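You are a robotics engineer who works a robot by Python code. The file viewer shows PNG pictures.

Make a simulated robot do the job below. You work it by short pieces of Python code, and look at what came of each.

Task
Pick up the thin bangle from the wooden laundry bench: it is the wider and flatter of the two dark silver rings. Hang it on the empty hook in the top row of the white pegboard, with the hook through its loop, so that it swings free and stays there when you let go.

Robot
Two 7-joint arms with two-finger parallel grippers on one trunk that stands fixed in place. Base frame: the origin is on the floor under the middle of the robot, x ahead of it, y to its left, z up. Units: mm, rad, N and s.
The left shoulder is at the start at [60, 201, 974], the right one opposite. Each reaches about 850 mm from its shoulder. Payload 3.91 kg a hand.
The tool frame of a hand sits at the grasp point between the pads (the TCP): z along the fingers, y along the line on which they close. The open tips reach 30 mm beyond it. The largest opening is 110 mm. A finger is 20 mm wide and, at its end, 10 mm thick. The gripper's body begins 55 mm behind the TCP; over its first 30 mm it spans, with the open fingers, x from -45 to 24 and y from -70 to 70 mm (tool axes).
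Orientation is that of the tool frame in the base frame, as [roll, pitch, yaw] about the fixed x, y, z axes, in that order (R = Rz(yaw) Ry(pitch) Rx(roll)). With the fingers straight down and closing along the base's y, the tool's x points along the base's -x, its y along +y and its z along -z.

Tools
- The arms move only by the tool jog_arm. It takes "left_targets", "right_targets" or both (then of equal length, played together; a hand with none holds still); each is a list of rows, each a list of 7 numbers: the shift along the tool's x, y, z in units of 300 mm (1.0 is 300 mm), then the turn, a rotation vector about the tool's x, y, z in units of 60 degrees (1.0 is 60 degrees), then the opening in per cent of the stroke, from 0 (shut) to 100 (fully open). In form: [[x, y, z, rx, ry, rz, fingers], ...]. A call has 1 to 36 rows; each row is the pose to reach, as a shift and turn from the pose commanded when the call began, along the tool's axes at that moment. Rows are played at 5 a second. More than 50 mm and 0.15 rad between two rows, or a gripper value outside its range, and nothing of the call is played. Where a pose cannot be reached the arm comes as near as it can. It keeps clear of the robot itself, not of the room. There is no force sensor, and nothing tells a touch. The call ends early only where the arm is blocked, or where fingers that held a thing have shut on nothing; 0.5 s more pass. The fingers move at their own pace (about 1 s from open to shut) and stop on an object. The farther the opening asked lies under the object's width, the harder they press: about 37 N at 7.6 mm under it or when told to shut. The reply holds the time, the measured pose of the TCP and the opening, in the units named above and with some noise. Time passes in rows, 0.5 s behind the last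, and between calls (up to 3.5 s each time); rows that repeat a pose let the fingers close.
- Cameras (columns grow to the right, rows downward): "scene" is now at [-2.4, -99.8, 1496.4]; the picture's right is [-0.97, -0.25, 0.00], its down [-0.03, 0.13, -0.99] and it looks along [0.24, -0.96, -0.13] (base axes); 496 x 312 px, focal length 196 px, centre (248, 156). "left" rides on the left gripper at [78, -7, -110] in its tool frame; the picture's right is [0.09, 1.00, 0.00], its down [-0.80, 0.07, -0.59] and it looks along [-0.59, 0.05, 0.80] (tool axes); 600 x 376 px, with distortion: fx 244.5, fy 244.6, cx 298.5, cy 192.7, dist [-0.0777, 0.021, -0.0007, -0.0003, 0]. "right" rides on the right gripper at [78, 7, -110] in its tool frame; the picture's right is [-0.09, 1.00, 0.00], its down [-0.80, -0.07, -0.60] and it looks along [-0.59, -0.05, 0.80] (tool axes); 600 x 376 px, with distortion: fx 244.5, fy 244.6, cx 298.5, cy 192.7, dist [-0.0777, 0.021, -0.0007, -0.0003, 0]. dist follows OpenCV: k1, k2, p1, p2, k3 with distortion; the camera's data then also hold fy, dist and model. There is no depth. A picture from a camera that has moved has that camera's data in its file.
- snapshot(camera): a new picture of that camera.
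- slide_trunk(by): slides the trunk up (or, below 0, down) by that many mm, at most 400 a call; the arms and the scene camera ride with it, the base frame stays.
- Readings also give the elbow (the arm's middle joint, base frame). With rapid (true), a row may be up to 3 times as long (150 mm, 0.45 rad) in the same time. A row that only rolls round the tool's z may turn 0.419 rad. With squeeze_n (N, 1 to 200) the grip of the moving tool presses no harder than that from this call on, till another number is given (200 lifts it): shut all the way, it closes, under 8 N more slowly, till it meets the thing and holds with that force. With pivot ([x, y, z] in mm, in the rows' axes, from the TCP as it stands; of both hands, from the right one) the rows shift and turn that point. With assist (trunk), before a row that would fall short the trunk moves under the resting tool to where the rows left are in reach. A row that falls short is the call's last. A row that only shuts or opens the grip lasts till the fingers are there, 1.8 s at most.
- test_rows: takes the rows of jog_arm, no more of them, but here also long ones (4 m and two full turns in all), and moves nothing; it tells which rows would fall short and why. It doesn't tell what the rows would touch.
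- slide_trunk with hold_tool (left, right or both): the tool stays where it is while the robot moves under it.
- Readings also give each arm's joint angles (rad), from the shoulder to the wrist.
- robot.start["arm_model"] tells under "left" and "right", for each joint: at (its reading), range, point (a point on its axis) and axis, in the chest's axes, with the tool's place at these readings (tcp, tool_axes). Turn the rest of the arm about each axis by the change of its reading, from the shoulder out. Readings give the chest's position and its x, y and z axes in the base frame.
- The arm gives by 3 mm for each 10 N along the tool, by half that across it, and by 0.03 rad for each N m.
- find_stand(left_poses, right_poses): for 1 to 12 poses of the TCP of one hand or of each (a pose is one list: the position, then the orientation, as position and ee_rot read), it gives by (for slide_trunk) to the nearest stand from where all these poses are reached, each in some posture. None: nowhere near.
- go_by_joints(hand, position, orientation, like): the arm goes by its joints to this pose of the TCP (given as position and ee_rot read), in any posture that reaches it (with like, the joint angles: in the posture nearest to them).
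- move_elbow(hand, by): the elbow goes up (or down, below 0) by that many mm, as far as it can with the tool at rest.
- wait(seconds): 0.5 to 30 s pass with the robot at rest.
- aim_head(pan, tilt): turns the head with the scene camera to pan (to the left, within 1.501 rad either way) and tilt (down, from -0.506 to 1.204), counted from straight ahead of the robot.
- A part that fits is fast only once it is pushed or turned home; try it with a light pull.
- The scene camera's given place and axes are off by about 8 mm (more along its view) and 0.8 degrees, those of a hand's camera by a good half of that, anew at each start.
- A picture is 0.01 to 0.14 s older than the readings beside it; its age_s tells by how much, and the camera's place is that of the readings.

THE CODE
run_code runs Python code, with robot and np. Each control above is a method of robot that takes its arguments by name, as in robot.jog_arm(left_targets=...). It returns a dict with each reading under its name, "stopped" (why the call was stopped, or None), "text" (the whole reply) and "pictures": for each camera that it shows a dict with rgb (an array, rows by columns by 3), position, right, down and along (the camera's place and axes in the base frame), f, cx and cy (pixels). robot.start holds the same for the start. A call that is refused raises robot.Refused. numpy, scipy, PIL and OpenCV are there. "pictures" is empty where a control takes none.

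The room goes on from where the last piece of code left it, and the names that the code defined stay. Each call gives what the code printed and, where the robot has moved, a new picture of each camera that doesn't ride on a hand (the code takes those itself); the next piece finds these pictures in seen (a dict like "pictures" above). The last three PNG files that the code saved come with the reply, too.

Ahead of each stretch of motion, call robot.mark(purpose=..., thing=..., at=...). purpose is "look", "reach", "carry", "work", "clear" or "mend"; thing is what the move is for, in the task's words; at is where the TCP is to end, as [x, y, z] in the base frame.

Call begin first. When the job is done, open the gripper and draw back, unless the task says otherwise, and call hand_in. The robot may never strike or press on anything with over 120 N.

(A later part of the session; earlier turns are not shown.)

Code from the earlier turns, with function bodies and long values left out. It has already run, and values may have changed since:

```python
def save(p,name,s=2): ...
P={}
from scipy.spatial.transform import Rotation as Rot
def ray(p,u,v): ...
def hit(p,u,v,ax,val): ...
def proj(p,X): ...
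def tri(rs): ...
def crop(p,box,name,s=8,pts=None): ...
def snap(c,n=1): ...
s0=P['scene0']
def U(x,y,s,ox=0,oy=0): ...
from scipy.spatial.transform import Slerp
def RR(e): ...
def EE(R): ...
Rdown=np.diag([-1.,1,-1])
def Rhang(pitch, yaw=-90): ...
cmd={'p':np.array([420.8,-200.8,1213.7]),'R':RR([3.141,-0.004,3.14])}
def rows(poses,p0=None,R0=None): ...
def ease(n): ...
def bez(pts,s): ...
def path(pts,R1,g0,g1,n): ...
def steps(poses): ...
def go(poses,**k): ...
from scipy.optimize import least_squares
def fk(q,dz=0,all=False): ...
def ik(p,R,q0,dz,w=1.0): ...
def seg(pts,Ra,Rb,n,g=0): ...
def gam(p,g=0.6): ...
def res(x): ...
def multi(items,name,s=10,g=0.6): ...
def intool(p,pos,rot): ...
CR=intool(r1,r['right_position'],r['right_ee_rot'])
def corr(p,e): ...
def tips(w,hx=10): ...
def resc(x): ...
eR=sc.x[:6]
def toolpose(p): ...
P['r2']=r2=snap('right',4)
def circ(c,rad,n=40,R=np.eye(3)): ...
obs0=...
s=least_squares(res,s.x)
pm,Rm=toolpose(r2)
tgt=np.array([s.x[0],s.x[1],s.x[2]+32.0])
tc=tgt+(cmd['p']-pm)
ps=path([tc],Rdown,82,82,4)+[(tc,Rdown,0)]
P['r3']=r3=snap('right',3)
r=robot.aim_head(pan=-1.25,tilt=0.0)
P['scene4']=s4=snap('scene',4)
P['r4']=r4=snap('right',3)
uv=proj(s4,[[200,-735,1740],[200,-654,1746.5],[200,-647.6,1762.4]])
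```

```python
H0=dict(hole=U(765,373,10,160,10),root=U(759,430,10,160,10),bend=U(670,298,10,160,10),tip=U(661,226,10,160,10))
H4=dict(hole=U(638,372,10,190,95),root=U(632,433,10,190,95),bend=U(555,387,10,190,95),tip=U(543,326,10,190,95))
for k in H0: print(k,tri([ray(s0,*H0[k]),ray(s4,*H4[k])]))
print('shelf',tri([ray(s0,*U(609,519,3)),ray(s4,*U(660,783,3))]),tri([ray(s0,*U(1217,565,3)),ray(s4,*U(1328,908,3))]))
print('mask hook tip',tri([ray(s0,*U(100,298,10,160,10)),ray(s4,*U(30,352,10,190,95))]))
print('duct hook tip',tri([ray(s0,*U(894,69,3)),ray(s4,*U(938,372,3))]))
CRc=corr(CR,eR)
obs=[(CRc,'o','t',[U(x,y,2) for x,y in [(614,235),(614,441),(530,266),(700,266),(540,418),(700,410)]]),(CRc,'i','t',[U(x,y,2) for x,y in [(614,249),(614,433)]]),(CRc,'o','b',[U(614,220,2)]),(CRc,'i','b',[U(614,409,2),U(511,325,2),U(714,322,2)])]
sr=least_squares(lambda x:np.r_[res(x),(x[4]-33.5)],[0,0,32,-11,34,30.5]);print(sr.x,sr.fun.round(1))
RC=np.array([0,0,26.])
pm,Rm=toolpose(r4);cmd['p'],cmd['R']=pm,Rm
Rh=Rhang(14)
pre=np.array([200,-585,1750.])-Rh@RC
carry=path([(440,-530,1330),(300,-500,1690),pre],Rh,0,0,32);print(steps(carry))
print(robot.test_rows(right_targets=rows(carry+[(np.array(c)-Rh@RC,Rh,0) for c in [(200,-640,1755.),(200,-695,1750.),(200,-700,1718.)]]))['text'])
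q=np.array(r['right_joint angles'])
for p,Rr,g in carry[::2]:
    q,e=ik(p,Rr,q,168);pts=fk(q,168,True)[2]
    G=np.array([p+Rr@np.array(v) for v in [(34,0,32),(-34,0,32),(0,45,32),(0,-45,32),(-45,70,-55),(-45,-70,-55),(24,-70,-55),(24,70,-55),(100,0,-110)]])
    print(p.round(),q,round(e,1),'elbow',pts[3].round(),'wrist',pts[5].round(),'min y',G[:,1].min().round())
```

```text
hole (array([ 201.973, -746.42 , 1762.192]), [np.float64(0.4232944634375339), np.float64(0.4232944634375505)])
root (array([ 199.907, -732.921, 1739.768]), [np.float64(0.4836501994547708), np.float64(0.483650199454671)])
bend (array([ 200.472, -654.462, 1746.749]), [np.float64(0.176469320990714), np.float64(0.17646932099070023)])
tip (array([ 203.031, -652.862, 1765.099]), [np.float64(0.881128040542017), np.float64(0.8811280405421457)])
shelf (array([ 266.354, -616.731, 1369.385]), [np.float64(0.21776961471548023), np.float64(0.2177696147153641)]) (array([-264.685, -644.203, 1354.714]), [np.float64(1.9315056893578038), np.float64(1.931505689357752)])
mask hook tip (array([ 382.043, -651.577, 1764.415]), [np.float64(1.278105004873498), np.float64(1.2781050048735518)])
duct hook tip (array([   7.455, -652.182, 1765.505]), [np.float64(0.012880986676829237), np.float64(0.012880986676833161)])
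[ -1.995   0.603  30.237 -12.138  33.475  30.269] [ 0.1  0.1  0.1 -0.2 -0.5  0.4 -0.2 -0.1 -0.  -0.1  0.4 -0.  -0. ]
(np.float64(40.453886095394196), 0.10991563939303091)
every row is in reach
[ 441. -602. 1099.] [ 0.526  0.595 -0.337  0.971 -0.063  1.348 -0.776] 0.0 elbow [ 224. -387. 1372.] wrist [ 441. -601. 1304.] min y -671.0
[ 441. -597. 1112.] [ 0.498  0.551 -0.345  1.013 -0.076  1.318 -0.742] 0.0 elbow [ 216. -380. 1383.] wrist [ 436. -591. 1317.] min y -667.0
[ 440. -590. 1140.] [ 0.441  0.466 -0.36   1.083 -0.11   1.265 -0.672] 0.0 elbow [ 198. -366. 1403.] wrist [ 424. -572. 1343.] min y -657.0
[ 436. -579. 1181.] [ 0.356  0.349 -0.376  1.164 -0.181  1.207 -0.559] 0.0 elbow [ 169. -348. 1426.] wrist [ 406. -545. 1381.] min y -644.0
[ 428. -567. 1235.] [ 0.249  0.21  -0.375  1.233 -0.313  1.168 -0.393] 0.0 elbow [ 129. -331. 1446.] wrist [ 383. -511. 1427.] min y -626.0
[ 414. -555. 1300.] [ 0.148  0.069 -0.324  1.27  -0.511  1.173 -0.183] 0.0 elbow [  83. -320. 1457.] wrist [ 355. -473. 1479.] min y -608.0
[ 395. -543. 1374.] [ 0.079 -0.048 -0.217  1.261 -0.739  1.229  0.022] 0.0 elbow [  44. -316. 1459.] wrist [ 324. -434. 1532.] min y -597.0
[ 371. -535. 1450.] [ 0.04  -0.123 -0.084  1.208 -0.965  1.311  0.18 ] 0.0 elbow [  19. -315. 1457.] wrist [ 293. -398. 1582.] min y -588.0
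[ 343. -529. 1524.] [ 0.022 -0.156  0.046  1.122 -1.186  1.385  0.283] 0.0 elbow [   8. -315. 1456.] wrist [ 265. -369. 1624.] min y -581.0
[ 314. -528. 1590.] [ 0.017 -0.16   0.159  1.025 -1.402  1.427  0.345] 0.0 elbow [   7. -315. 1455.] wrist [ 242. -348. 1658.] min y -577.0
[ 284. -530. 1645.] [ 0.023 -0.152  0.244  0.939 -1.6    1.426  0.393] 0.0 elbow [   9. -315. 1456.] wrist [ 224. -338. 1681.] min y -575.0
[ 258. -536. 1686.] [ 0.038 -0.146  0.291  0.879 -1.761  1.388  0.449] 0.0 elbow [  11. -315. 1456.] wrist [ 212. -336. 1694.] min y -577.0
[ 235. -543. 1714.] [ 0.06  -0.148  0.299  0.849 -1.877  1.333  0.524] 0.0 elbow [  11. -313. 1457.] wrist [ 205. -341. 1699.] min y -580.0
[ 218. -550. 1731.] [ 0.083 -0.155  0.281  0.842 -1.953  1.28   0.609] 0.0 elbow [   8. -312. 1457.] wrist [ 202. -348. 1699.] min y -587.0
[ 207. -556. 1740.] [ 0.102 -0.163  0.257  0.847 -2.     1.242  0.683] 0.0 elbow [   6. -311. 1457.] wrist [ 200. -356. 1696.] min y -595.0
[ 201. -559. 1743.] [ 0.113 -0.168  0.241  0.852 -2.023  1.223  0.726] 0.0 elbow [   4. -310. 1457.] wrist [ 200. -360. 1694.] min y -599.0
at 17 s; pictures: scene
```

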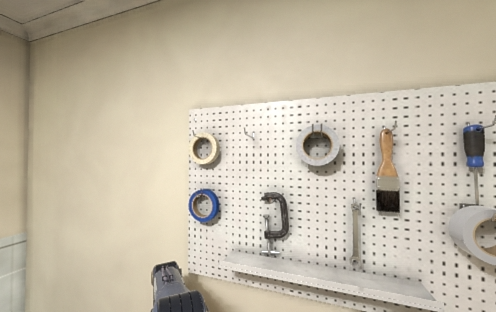

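```python
RC=np.array([-1.5,0.3,24.5])
pre=np.array([200,-590,1752.])-Rh@RC
carry=path([(440,-510,1330),(290,-485,1720),pre],Rh,0,0,30);print(steps(carry))
t=robot.test_rows(right_targets=rows(carry))['text'];print(t)
assert 'every row' in t
robot.mark(purpose='carry',thing='thin bangle to the empty top-row hook',at=[float(v) for v in pre.round()])
r=go(carry)
P['r5']=r5=snap('right',4); save(r5,'a.png',2);print(toolpose(r5))
P['scene5']=s5=snap('scene',3); save(s5,'b.png',3)
print(proj(corr(r5,eR),[[200,-735,1740],[200,-654,1746.5],[200,-647.6,1762.4]])*2)
```

```text
(np.float64(44.68228055346768), 0.11721738500230477)
every row is in reach
t: 23.4
right_position: [196.5, -564.2, 1746.7]
right_ee_rot: [0.016, 1.332, -1.557]
right_width: 62.9
right_joint angles: [0.019, -0.161, 0.176, 0.826, -2.047, 1.225, 0.707]
right_elbow: [8.0, -316.0, 1452.3]
right joints allow a turn about the tool's z of: [2.269, -3.665]
trunk travel left (down, up): [-586.0, 4.0]
chest position: [1.1, -1.0, 1141.1]
chest axes: [[1.0, 0.0, -0.0009], [0.0, 1.0, 0.0005], [0.0009, -0.0005, 1.0]]
head pan, tilt: [-1.248, -0.002]
cmd [ 199.7   -566.591 1744.617] [ 0.     1.326 -1.571] None
(array([ 196.234, -563.757, 1746.216]), array([[ 0.003,  1.   ,  0.001],
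       [-0.24 ,  0.002, -0.971],
       [-0.971,  0.003,  0.24 ]]))
[[604.131  99.634]
 [612.5   198.124]
 [615.711 244.367]]
at 23 s; pictures: scene, a.png, b.png
```

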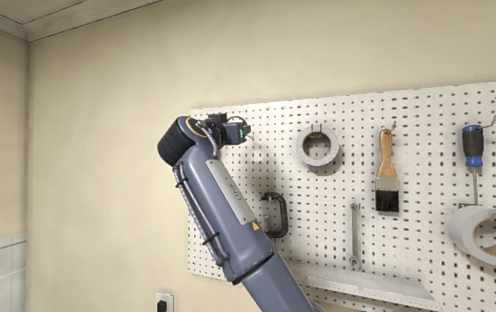

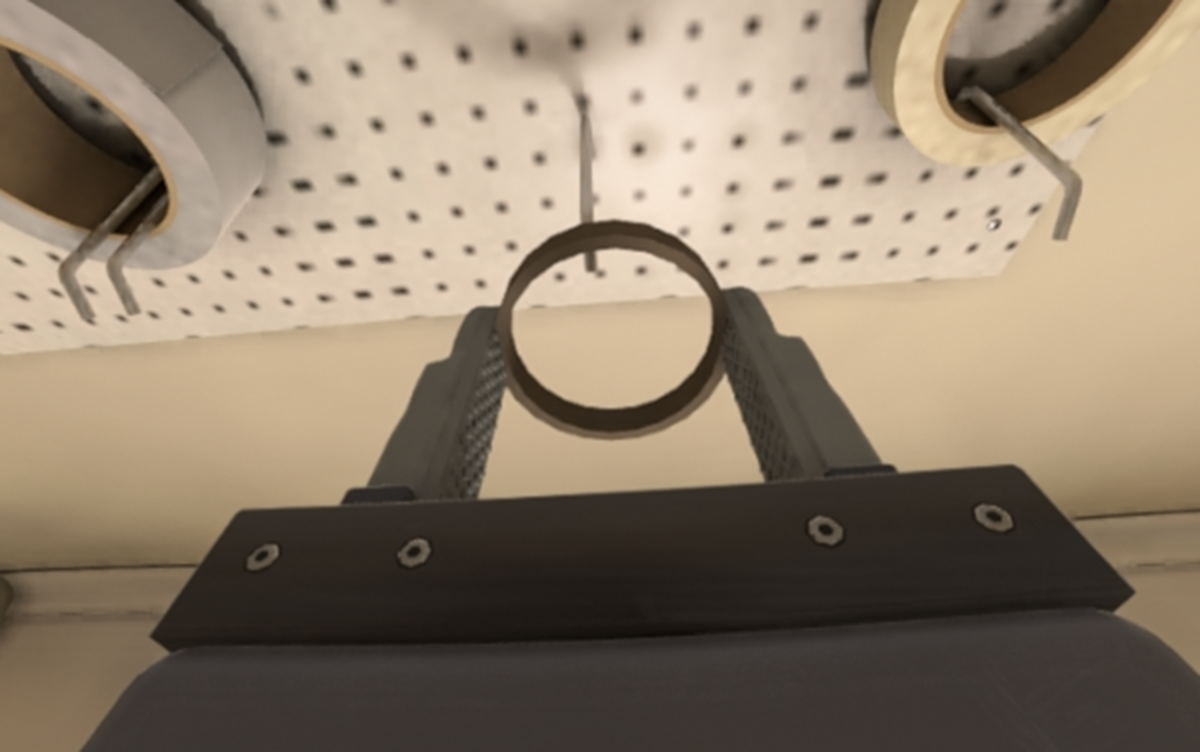

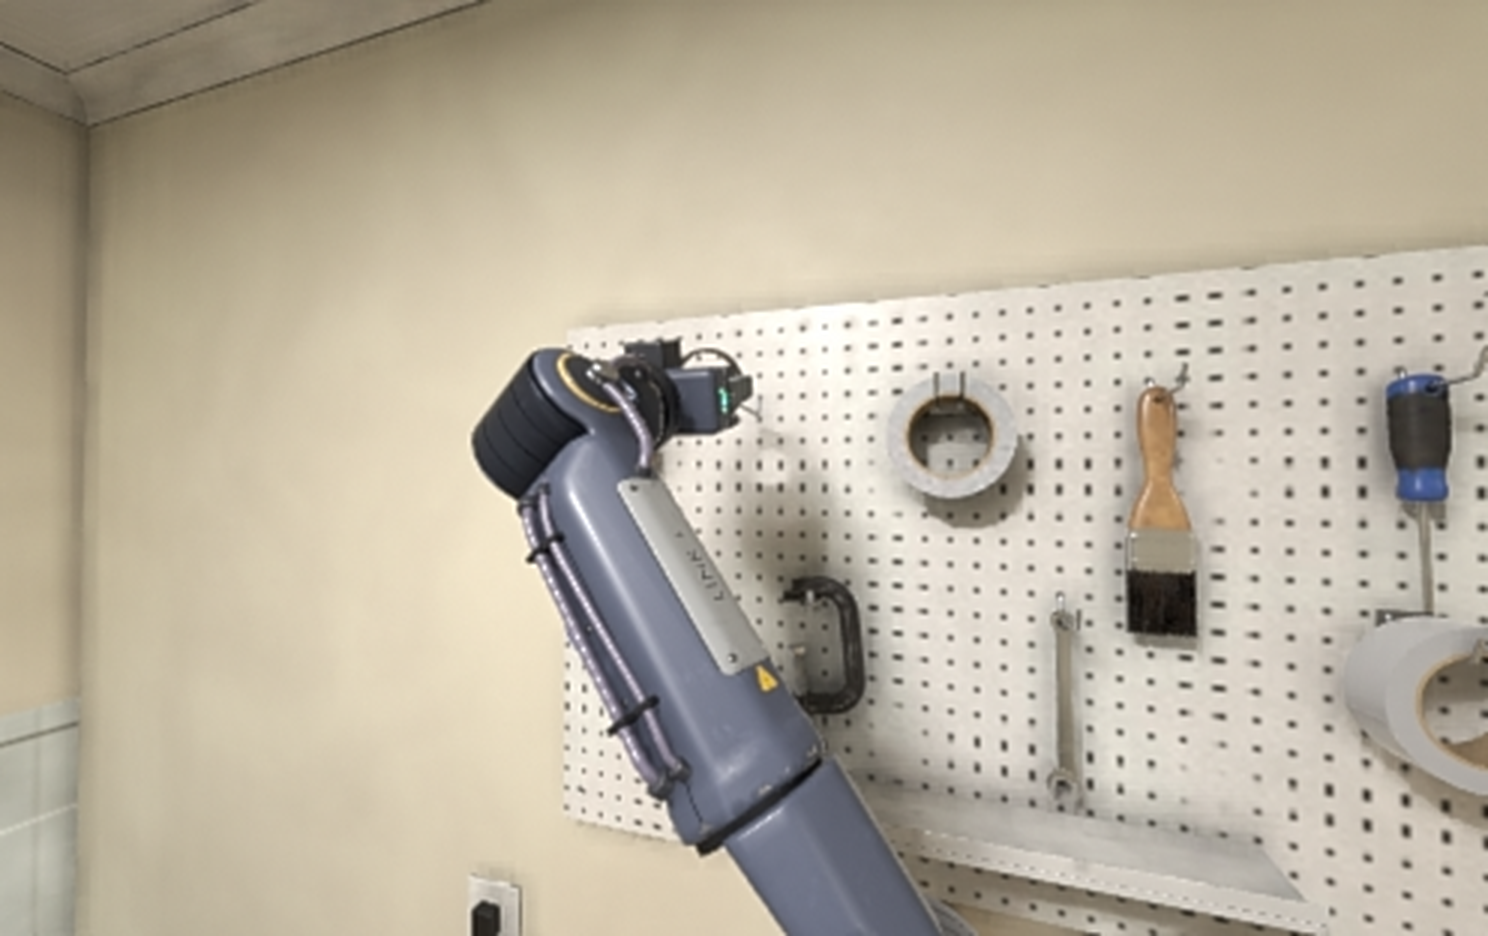

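```python
c5=corr(r5,eR)
hs={(0,5):(577,41),(1,5):(636,35),(2,5):(694,30),(3,5):(753,25),(4,5):(811,21),(-1,5):(520,47),(-2,5):(464,54),(-3,5):(408,61),(-4,5):(355,68),(-5,5):(303,76),
(-1,4):(531,107),(-2,4):(478,113),(-3,4):(427,119),(-4,4):(377,125),(-5,4):(328,131),(1,4):(637,97),(2,4):(691,92),(3,4):(745,87),(4,4):(798,83),
(-1,3):(539,158),(-2,3):(490,163),(1,3):(638,149),(2,3):(688,145),(3,3):(739,141),(-1,2):(547,203),(-2,2):(501,208),(2,2):(686,191),(-2,1):(511,246),(-3,1):(470,250)}
G=np.array(list(hs.keys()));A=np.c_[G,np.ones(len(G))]
for Y in [-735,-740,-745,-750]:
    X=np.array([hit(c5,*U(x,y,2),1,Y) for x,y in hs.values()]);c=np.linalg.lstsq(A,X,rcond=None)[0]; print(Y,c.ravel(),np.abs(A@c-X).max())
for Y in [-640,-645,-650,-655,-660]:
    print(Y,'tips',hit(c5,*U(591,270,2),1,Y),hit(c5,*U(1060,238,2),1,Y),'bend',hit(c5,*U(1074,184,2),1,Y-6))
print('roots',hit(c5,*U(583,106,2),1,-738),hit(c5,*U(968,92,2),1,-738))
pm,Rm=toolpose(r5);print('ring',pm+Rm@RC)
crop(r5,(250,30,350,150),'a.png',8)
```

```text
-735 [  25.494    0.      -0.012    0.045    0.     -25.42   189.756 -735.    1841.304] 0.505987039232977
-740 [  26.005    0.      -0.012    0.046    0.     -25.929  189.586 -740.    1845.075] 0.5161264269215735
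-745 [  26.516    0.      -0.013    0.047    0.     -26.438  189.416 -745.    1848.847] 0.5262658146102126
-750 [  27.027    0.      -0.013    0.048    0.     -26.948  189.246 -750.    1852.618] 0.5364052022988517
-640 tips [ 189.635 -640.    1767.61 ] [ 372.523 -640.    1767.862] bend [ 369.453 -646.    1748.707]
-645 tips [ 189.357 -645.    1771.315] [ 378.162 -645.    1771.575] bend [ 374.786 -651.    1751.685]
-650 tips [ 189.078 -650.    1775.02 ] [ 383.802 -650.    1775.289] bend [ 380.119 -656.    1754.663]
-655 tips [ 188.8   -655.    1778.725] [ 389.441 -655.    1779.002] bend [ 385.452 -661.    1757.64 ]
-660 tips [ 188.521 -660.    1782.431] [ 395.081 -660.    1782.715] bend [ 390.785 -666.    1760.618]
roots [ 189.397 -738.    1742.784] [ 379.206 -738.    1749.419]
ring [ 196.551 -587.179 1753.557]
at 23 s; pictures: a.png
```

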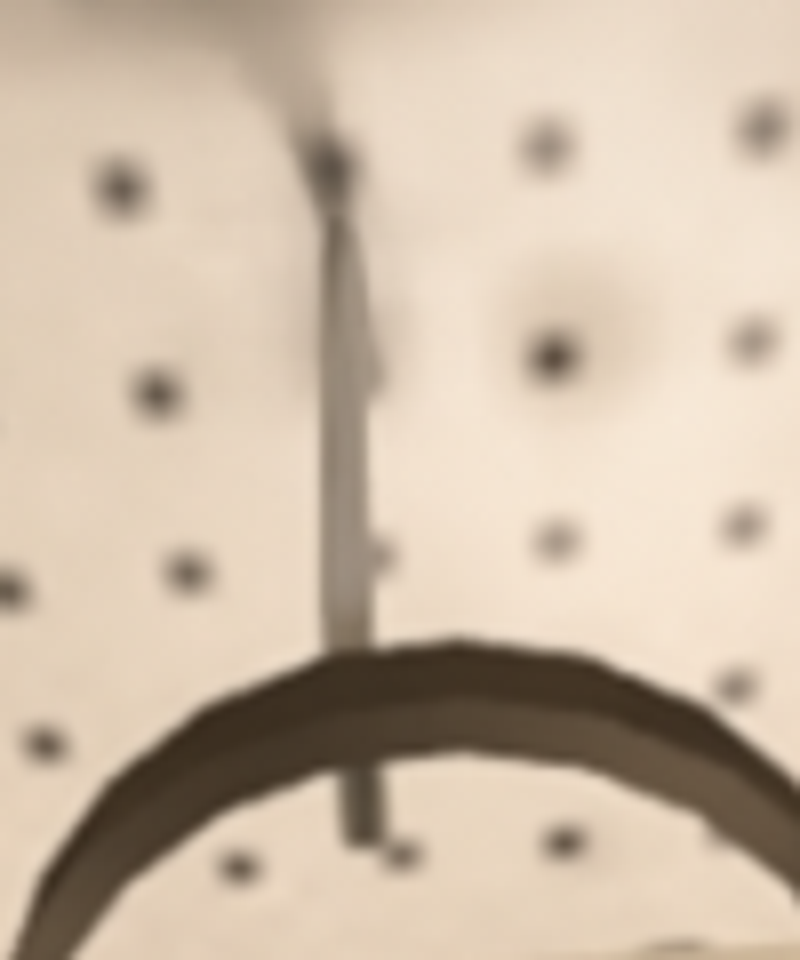

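```python
from scipy.interpolate import PchipInterpolator
cmd['p'],cmd['R']=pm,Rm
c0=pm+Rm@RC
W=np.array([c0,(190,-622,1757),(189.5,-645,1757),(189.5,-668,1753),(189.5,-684,1741),(189.5,-688,1726)])
L=np.r_[0,np.cumsum(np.linalg.norm(np.diff(W,axis=0),axis=1))];L/=L[-1];f=PchipInterpolator(L,W)
Rf=Rhang(9)
sl=Slerp([0,L[1],L[3],1],Rot.from_matrix([Rm,Rh,Rh,Rf]))
ps=[(f(u)-sl(u).as_matrix()@RC,sl(u).as_matrix(),0) for u in ease(15)];print(steps(ps))
t=robot.test_rows(right_targets=rows(ps))['text'];print(t)
assert 'every row' in t
robot.mark(purpose='carry',thing='thin bangle onto the empty top-row hook',at=[float(v) for v in ps[-1][0].round()])
r=go(ps)
P['r6']=r6=snap('right',4); save(r6,'a.png',2);pm,Rm=toolpose(r6);print('ring',pm+Rm@RC)
P['scene6']=s6=snap('scene',3); crop(s6,(190,95,310,185),'b.png',8)
print(proj(corr(r6,eR),[[189.5,-732,1742],[189.5,-645,1749],[189.5,-639,1767]])*2)
```

```text
(np.float64(12.331950948753349), 0.0244036902624832)
every row is in reach
t: 26.8
right_position: [191.8, -665.6, 1719.0]
right_ee_rot: [0.022, 1.412, -1.549]
right_width: 62.9
right_joint angles: [0.138, -0.07, -0.22, 0.621, -1.576, 0.946, 0.651]
right_elbow: [37.8, -312.6, 1460.4]
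right joints allow a turn about the tool's z of: [2.269, -3.665]
trunk travel left (down, up): [-586.0, 4.0]
chest position: [1.2, -1.1, 1141.1]
chest axes: [[1.0, 0.0, -0.001], [0.0, 1.0, 0.0006], [0.001, -0.0006, 1.0]]
head pan, tilt: [-1.248, -0.002]
cmd [ 189.2   -664.036 1720.686] [-0.     1.414 -1.571] None
ring [ 191.173 -690.982 1725.045]
[[606.575 303.371]
 [618.059 523.193]
 [622.505 573.825]]
at 27 s; pictures: scene, a.png, b.png
```

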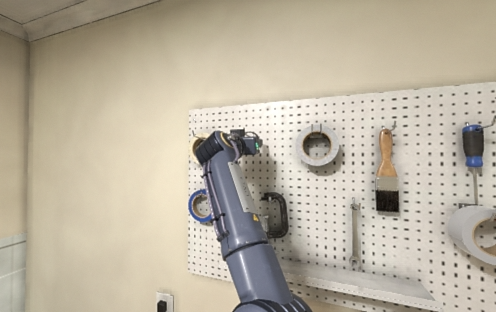

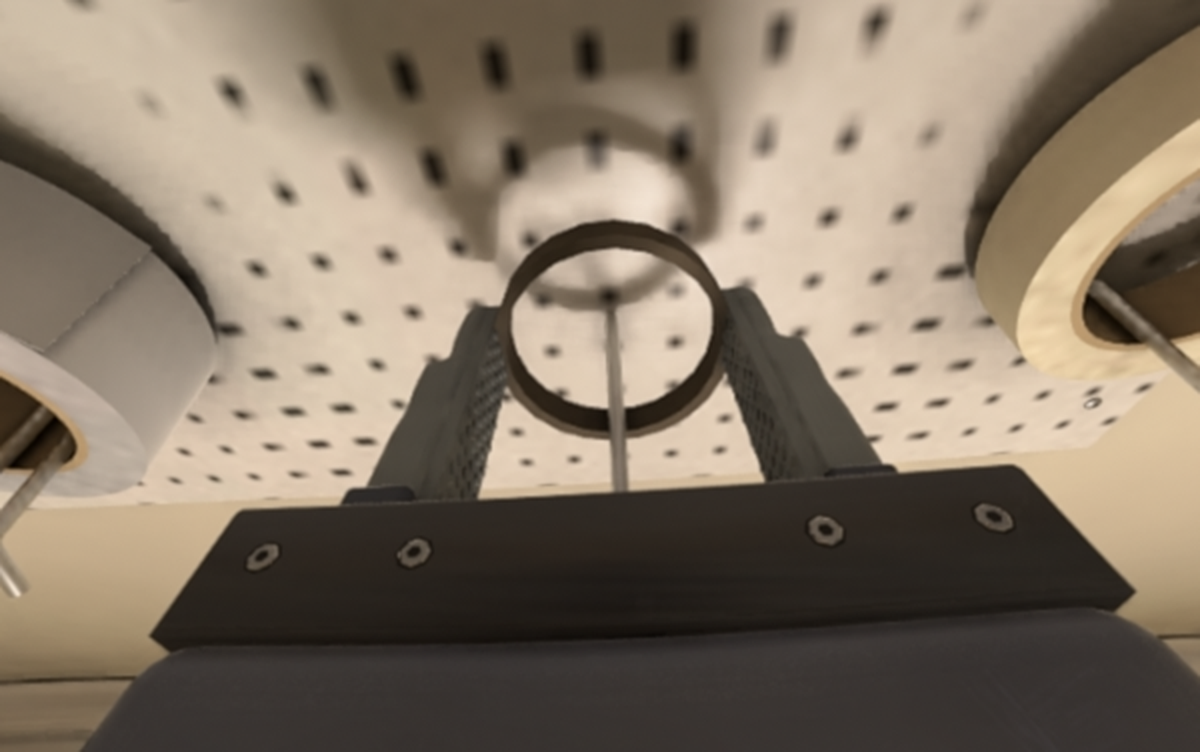

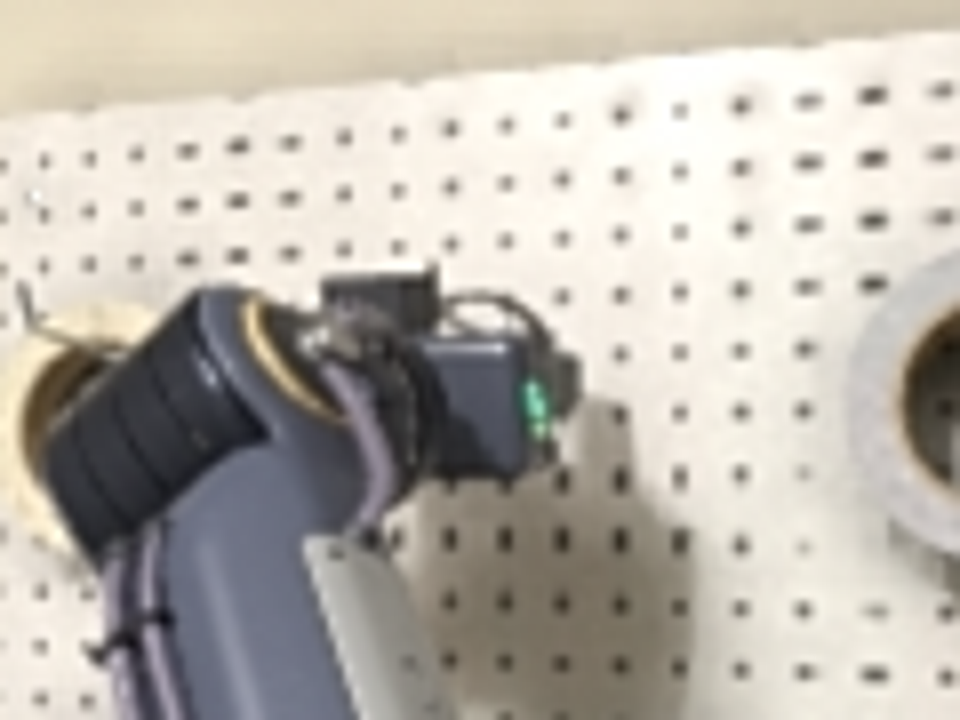

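```python
c6=corr(r6,eR)
for nm,a,b in [('hole04',(582,102),(609,296)),('hole34',(745,87),(813,281)),('hole44',(798,83),(881,276)),('hole-34',(427,119),(412,313)),('hole13',(638,149),(674,342)),('duct tip',(132,313),(17,593)),('mask root',(968,92),(1097,287))]:
    print(nm,tri([ray(c5,*U(*a,2)),ray(c6,*U(*b,2))]))
for X in [367.3,370,372]:
    print(X,[hit(c5,*U(*a,2),0,X) for a in [(968,92),(1020,133),(1074,184)]],[hit(c6,*U(*a,2),0,X) for a in [(1097,287),(1150,336),(1199,379)]])
print('rim top inner',pm+Rm@np.array([-2-30.3,.6,18.5]),pm+Rm@np.array([-2-30.3,.6,30]))
for Y in [-685]: print(hit(c6,*U(617,425,2),1,Y))
crop(gam(r6),(270,135,350,255),'a.png',8)
crop(s6,(235,120,270,150),'b.png',24)
```

```text
hole04 (array([ 189.88 , -732.592, 1738.984]), [np.float64(0.5755107368991031), np.float64(0.5755107368991226)])
hole34 (array([ 265.418, -731.116, 1738.043]), [np.float64(0.030349858849703256), np.float64(0.030349858849651887)])
hole44 (array([ 290.031, -730.401, 1737.541]), [np.float64(0.27866457512732745), np.float64(0.27866457512727966)])
hole-34 (array([ 114.287, -733.025, 1739.218]), [np.float64(0.23239710544384815), np.float64(0.2323971054437487)])
hole13 (array([ 215.138, -732.896, 1764.08 ]), [np.float64(0.03316637390072583), np.float64(0.03316637390081174)])
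duct tip (array([  -5.656, -639.278, 1766.998]), [np.float64(0.5785394474232015), np.float64(0.5785394474225409)])
mask root (array([ 367.456, -720.966, 1742.415]), [np.float64(0.6753560344764578), np.float64(0.675356034476619)])
367.3 [array([ 367.3  , -721.386, 1743.083]), array([ 367.3  , -679.971, 1744.405]), array([ 367.3  , -643.982, 1747.505])] [array([ 367.3  , -720.441, 1741.53 ]), array([ 367.3  , -695.176, 1743.601]), array([ 367.3  , -676.366, 1744.917])]
370 [array([ 370.   , -725.154, 1744.52 ]), array([ 370.   , -683.078, 1745.863]), array([ 370.   , -646.513, 1749.012])] [array([ 370.   , -722.595, 1743.21 ]), array([ 370.   , -696.938, 1745.313]), array([ 370.   , -677.837, 1746.649])]
372 [array([ 372.   , -727.944, 1745.584]), array([ 372.   , -685.378, 1746.943]), array([ 372.   , -648.388, 1750.129])] [array([ 372.   , -724.191, 1744.454]), array([ 372.   , -698.244, 1746.581]), array([ 372.   , -678.927, 1747.932])]
rim top inner [ 191.305 -680.11  1754.482] [ 191.306 -691.46  1756.33 ]
[ 190.331 -685.    1756.636]
at 27 s; pictures: a.png, b.png
```

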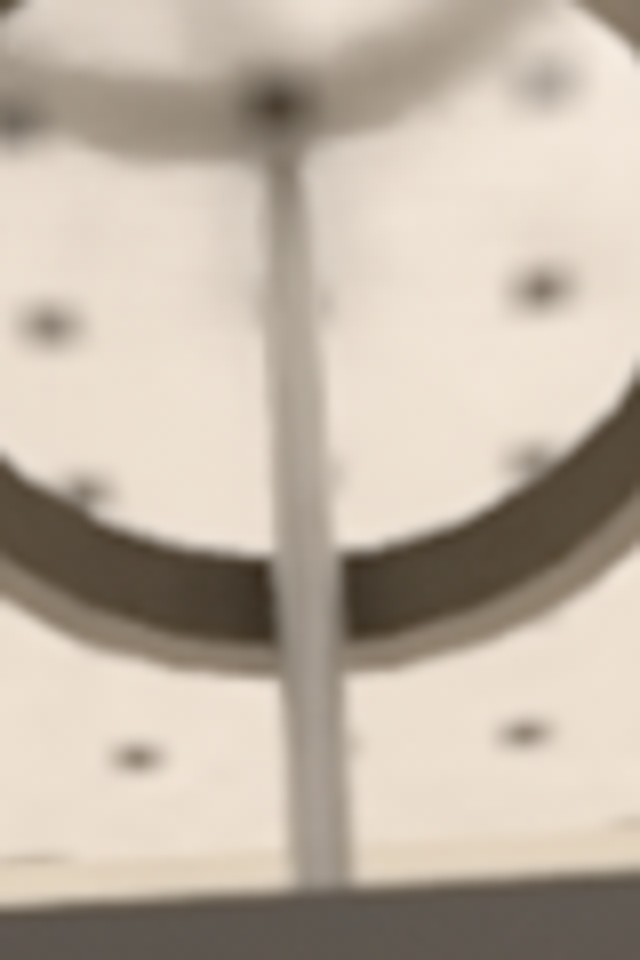

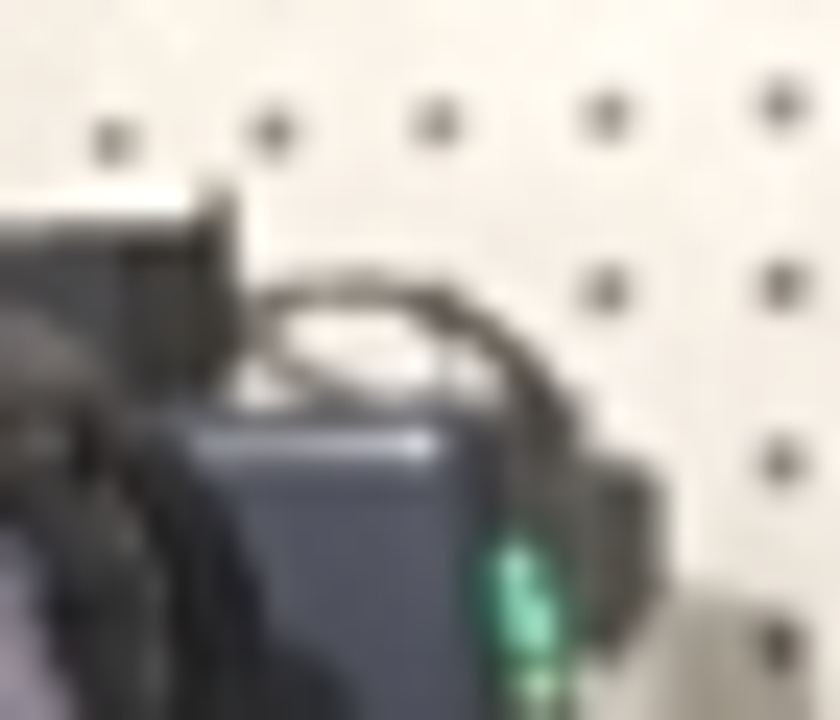

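```python
tc=cmd['p']+np.array([-1,0,-6.5])
robot.mark(purpose='carry',thing='thin bangle onto the empty top-row hook',at=[float(v) for v in (pm+[-1,0,-6.5]).round()])
r=go(path([tc],cmd['R'],0,0,3))
P['r7']=r7=snap('right',2);pm,Rm=toolpose(r7);print('ring',pm+Rm@RC)
assert r['stopped'] is None and abs((pm+Rm@RC)[2]-1718.5)<3.5
robot.mark(purpose='clear',thing='thin bangle',at=[float(v) for v in pm.round()])
r=go([(cmd['p'],cmd['R'],100)])
P['r8']=r8=snap('right',1); save(r7,'a.png',2); save(r8,'b.png',2)
```

```text
t: 28.1
right_position: [188.6, -665.9, 1712.6]
right_ee_rot: [0.012, 1.41, -1.561]
right_width: 62.2
right_joint angles: [0.141, -0.099, -0.215, 0.684, -1.606, 0.941, 0.691]
right_elbow: [28.5, -311.3, 1460.7]
right joints allow a turn about the tool's z of: [2.269, -3.665]
trunk travel left (down, up): [-586.0, 4.0]
chest position: [1.3, -1.0, 1141.1]
chest axes: [[1.0, 0.0001, -0.001], [-0.0001, 1.0, 0.0005], [0.001, -0.0005, 1.0]]
head pan, tilt: [-1.248, -0.002]
cmd [ 188.2   -664.036 1714.186] [-0.     1.414 -1.571] None
ring [ 188.875 -689.765 1718.364]
t: 29.1
right_position: [188.7, -665.9, 1712.3]
right_ee_rot: [-0.005, 1.409, -1.573]
right_width: 110.1
right_joint angles: [0.141, -0.099, -0.213, 0.684, -1.606, 0.942, 0.688]
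right_elbow: [28.5, -311.3, 1460.7]
right joints allow a turn about the tool's z of: [2.269, -3.665]
trunk travel left (down, up): [-586.0, 4.0]
chest position: [1.2, -1.1, 1141.1]
chest axes: [[1.0, 0.0, -0.0009], [0.0, 1.0, 0.0006], [0.0009, -0.0006, 1.0]]
head pan, tilt: [-1.248, -0.002]
cmd [ 188.2   -664.036 1714.186] [-0.     1.414 -1.571] None
at 29 s; pictures: scene, a.png, b.png
```

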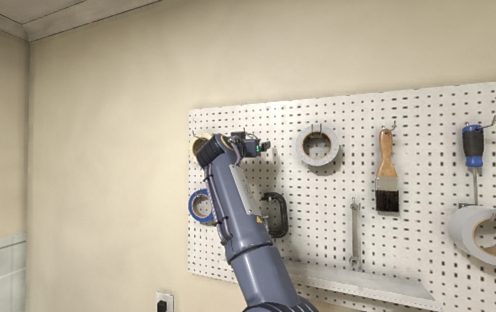

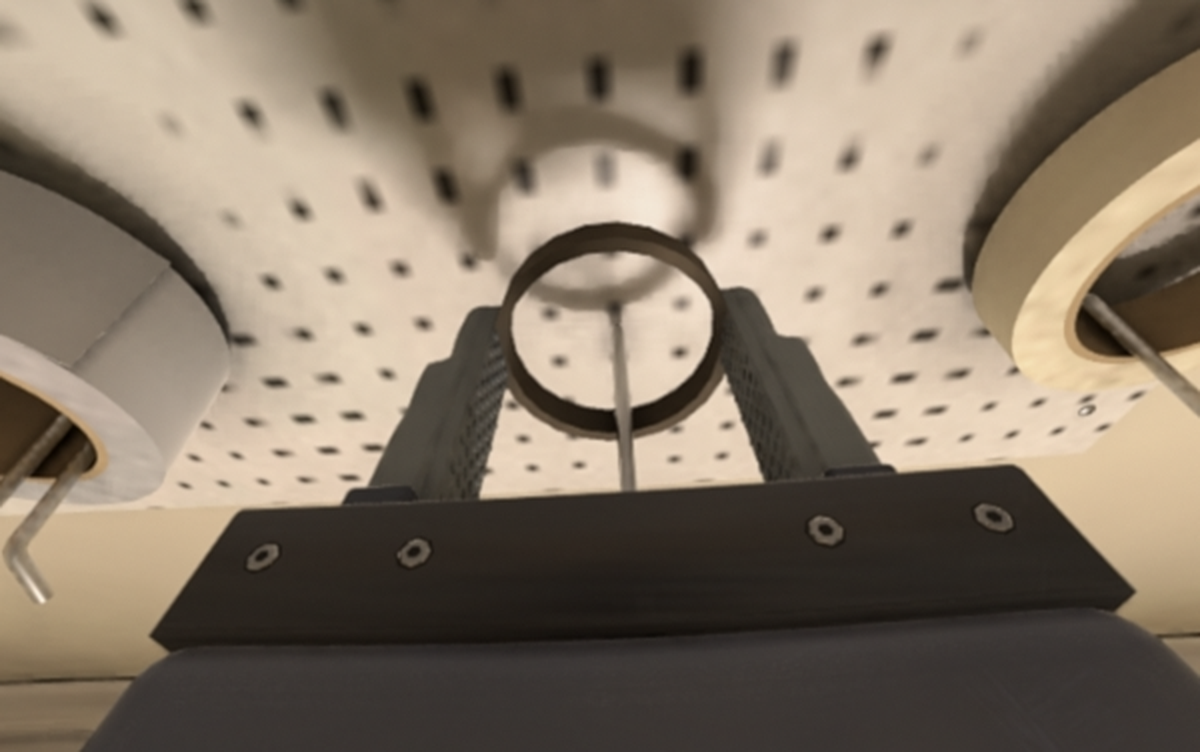

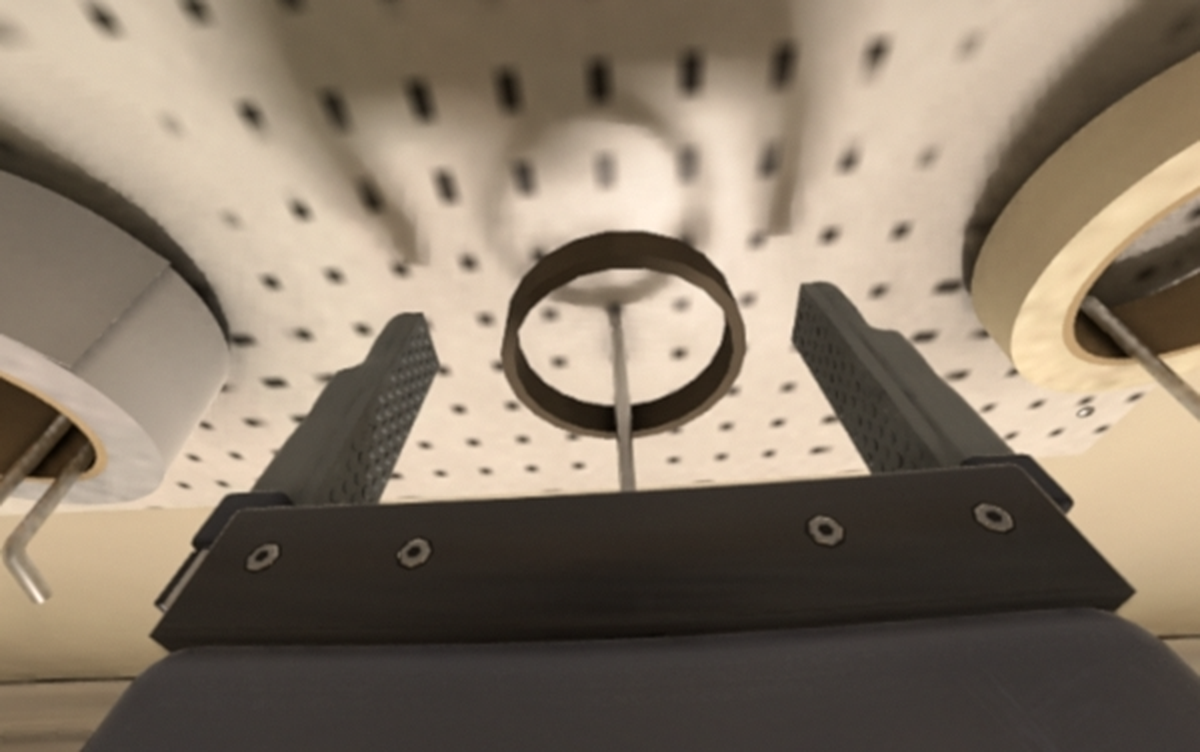

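```python
ps=path([(188,-580,1700),(195,-535,1685),(245,-520,1645)],cmd['R'],100,100,12);print(steps(ps))
t=robot.test_rows(right_targets=rows(ps))['text'];print(t)
q=np.array(r['right_joint angles'])
for p,Rr,g in ps: q,e=ik(p,Rr,q,168)
el=fk(q,168,True)[2][3];print('elbow',el)
assert 'every row' in t and el[0]>-70
robot.mark(purpose='clear',thing='thin bangle on its hook',at=[245,-520,1645])
r=go(ps)
P['r9']=r9=snap('right',1); save(r9,'a.png',2)
P['s9']=s9=snap('scene',3); save(s9,'b.png',3); crop(s9,(190,95,310,185),'c.png',8)
```

```text
(np.float64(22.97847631912505), 0.0)
every row is in reach
elbow [ -22.416 -303.685 1452.89 ]
t: 33.0
right_position: [247.2, -521.0, 1644.0]
right_ee_rot: [0.001, 1.41, -1.57]
right_width: 110.1
right_joint angles: [0.068, -0.246, 0.215, 1.295, -2.035, 1.456, 1.042]
right_elbow: [-22.7, -308.7, 1449.2]
right joints allow a turn about the tool's z of: [1.92, -4.014]
trunk travel left (down, up): [-586.0, 4.0]
chest position: [1.2, -0.8, 1141.3]
chest axes: [[1.0, 0.0, -0.0009], [0.0, 1.0, 0.0004], [0.0009, -0.0004, 1.0]]
head pan, tilt: [-1.248, -0.002]
cmd [ 245. -520. 1645.] [-0.     1.414 -1.571] None
at 33 s; pictures: scene, a.png, b.png, c.png
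```

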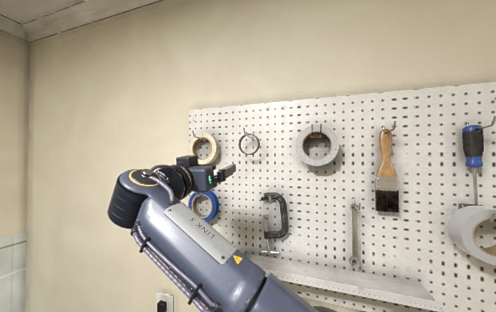

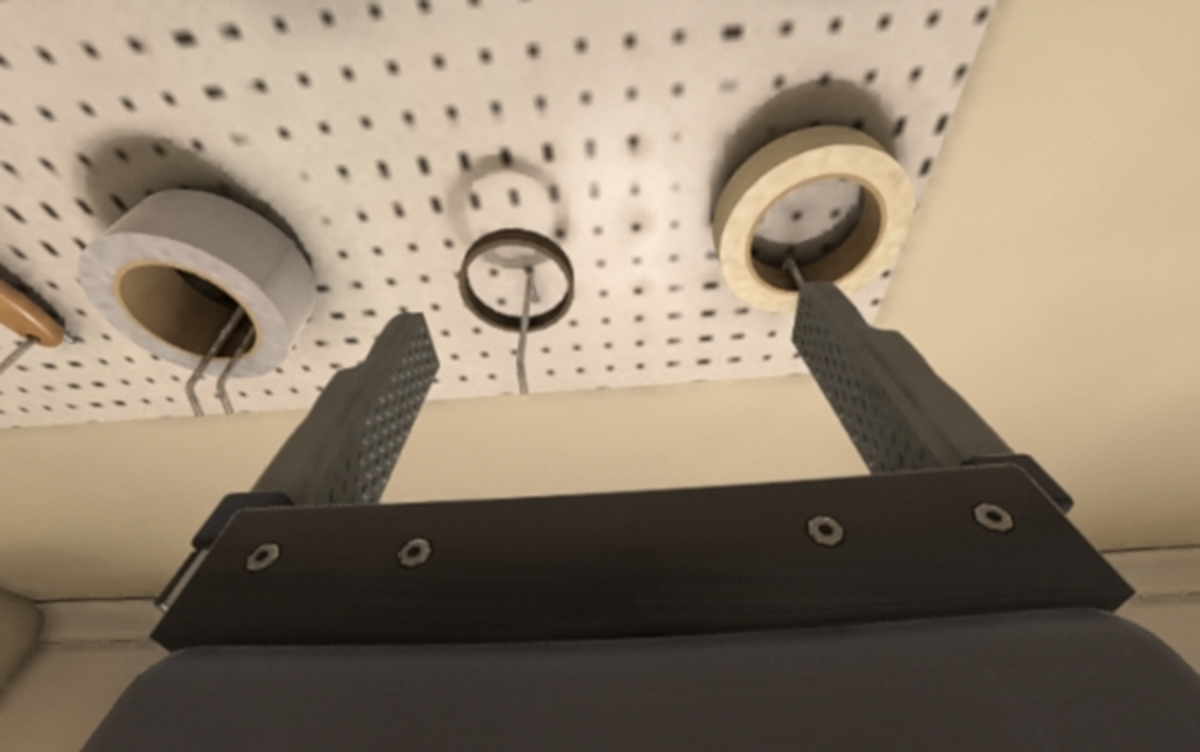

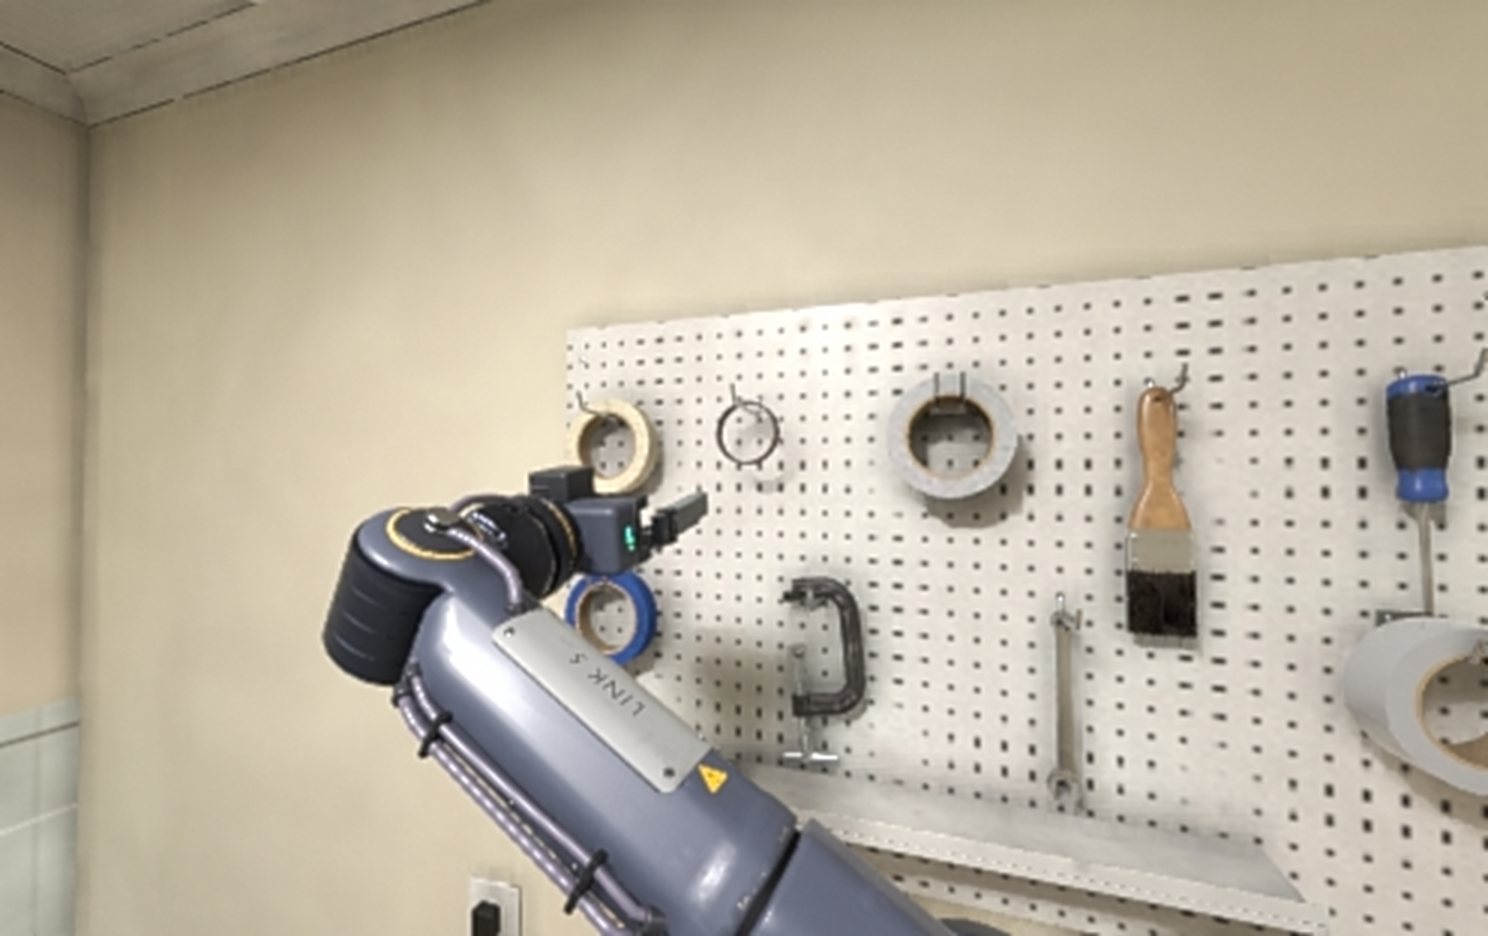

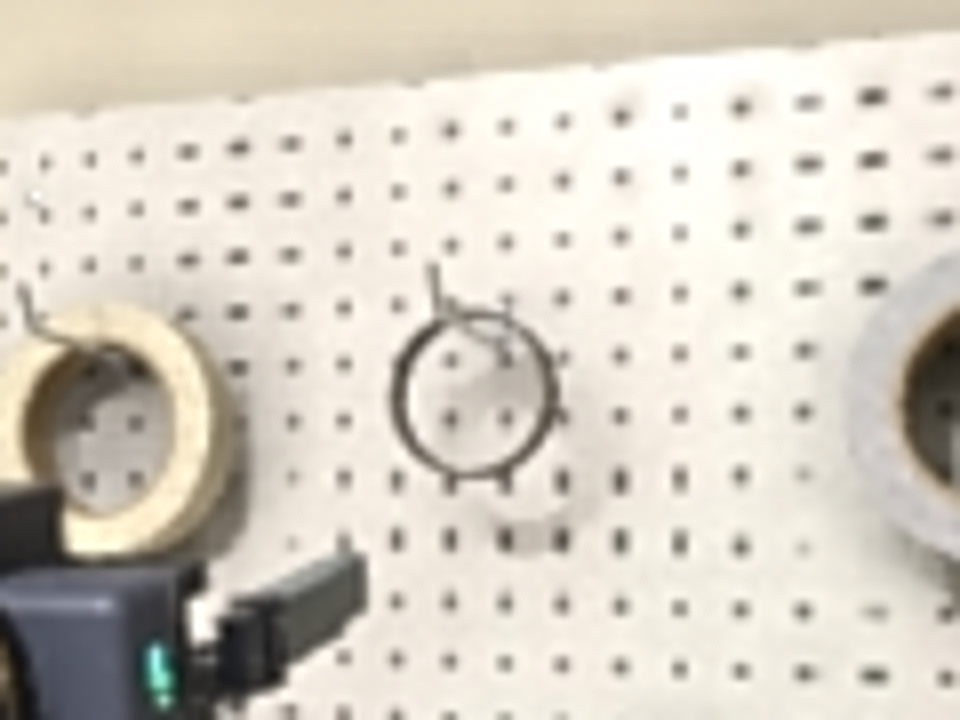

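```python
robot.wait(seconds=2)
r10=snap('right',1)
multi([(r9,(215,95,305,205)),(r10,(215,95,305,205))],'a.png',6,1.0)
```

```text
at 35 s; pictures: scene, a.png
```

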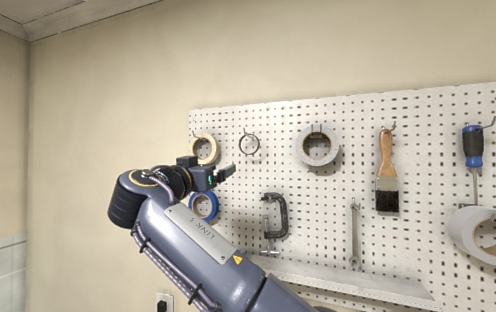

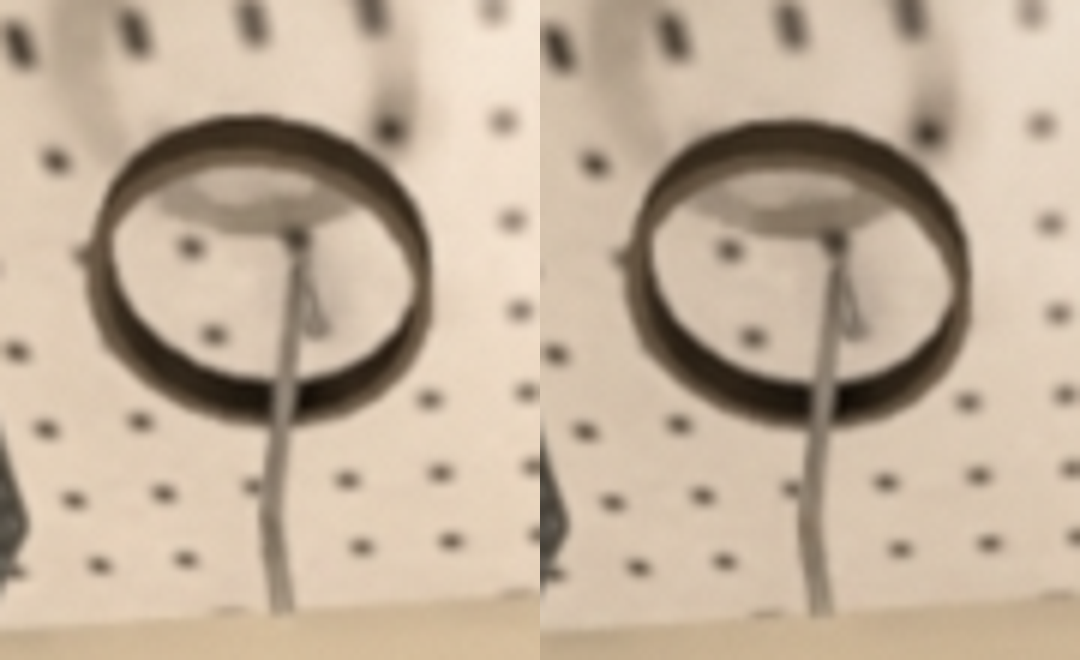

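Request:
hand_in()

```text
Handed in.
```

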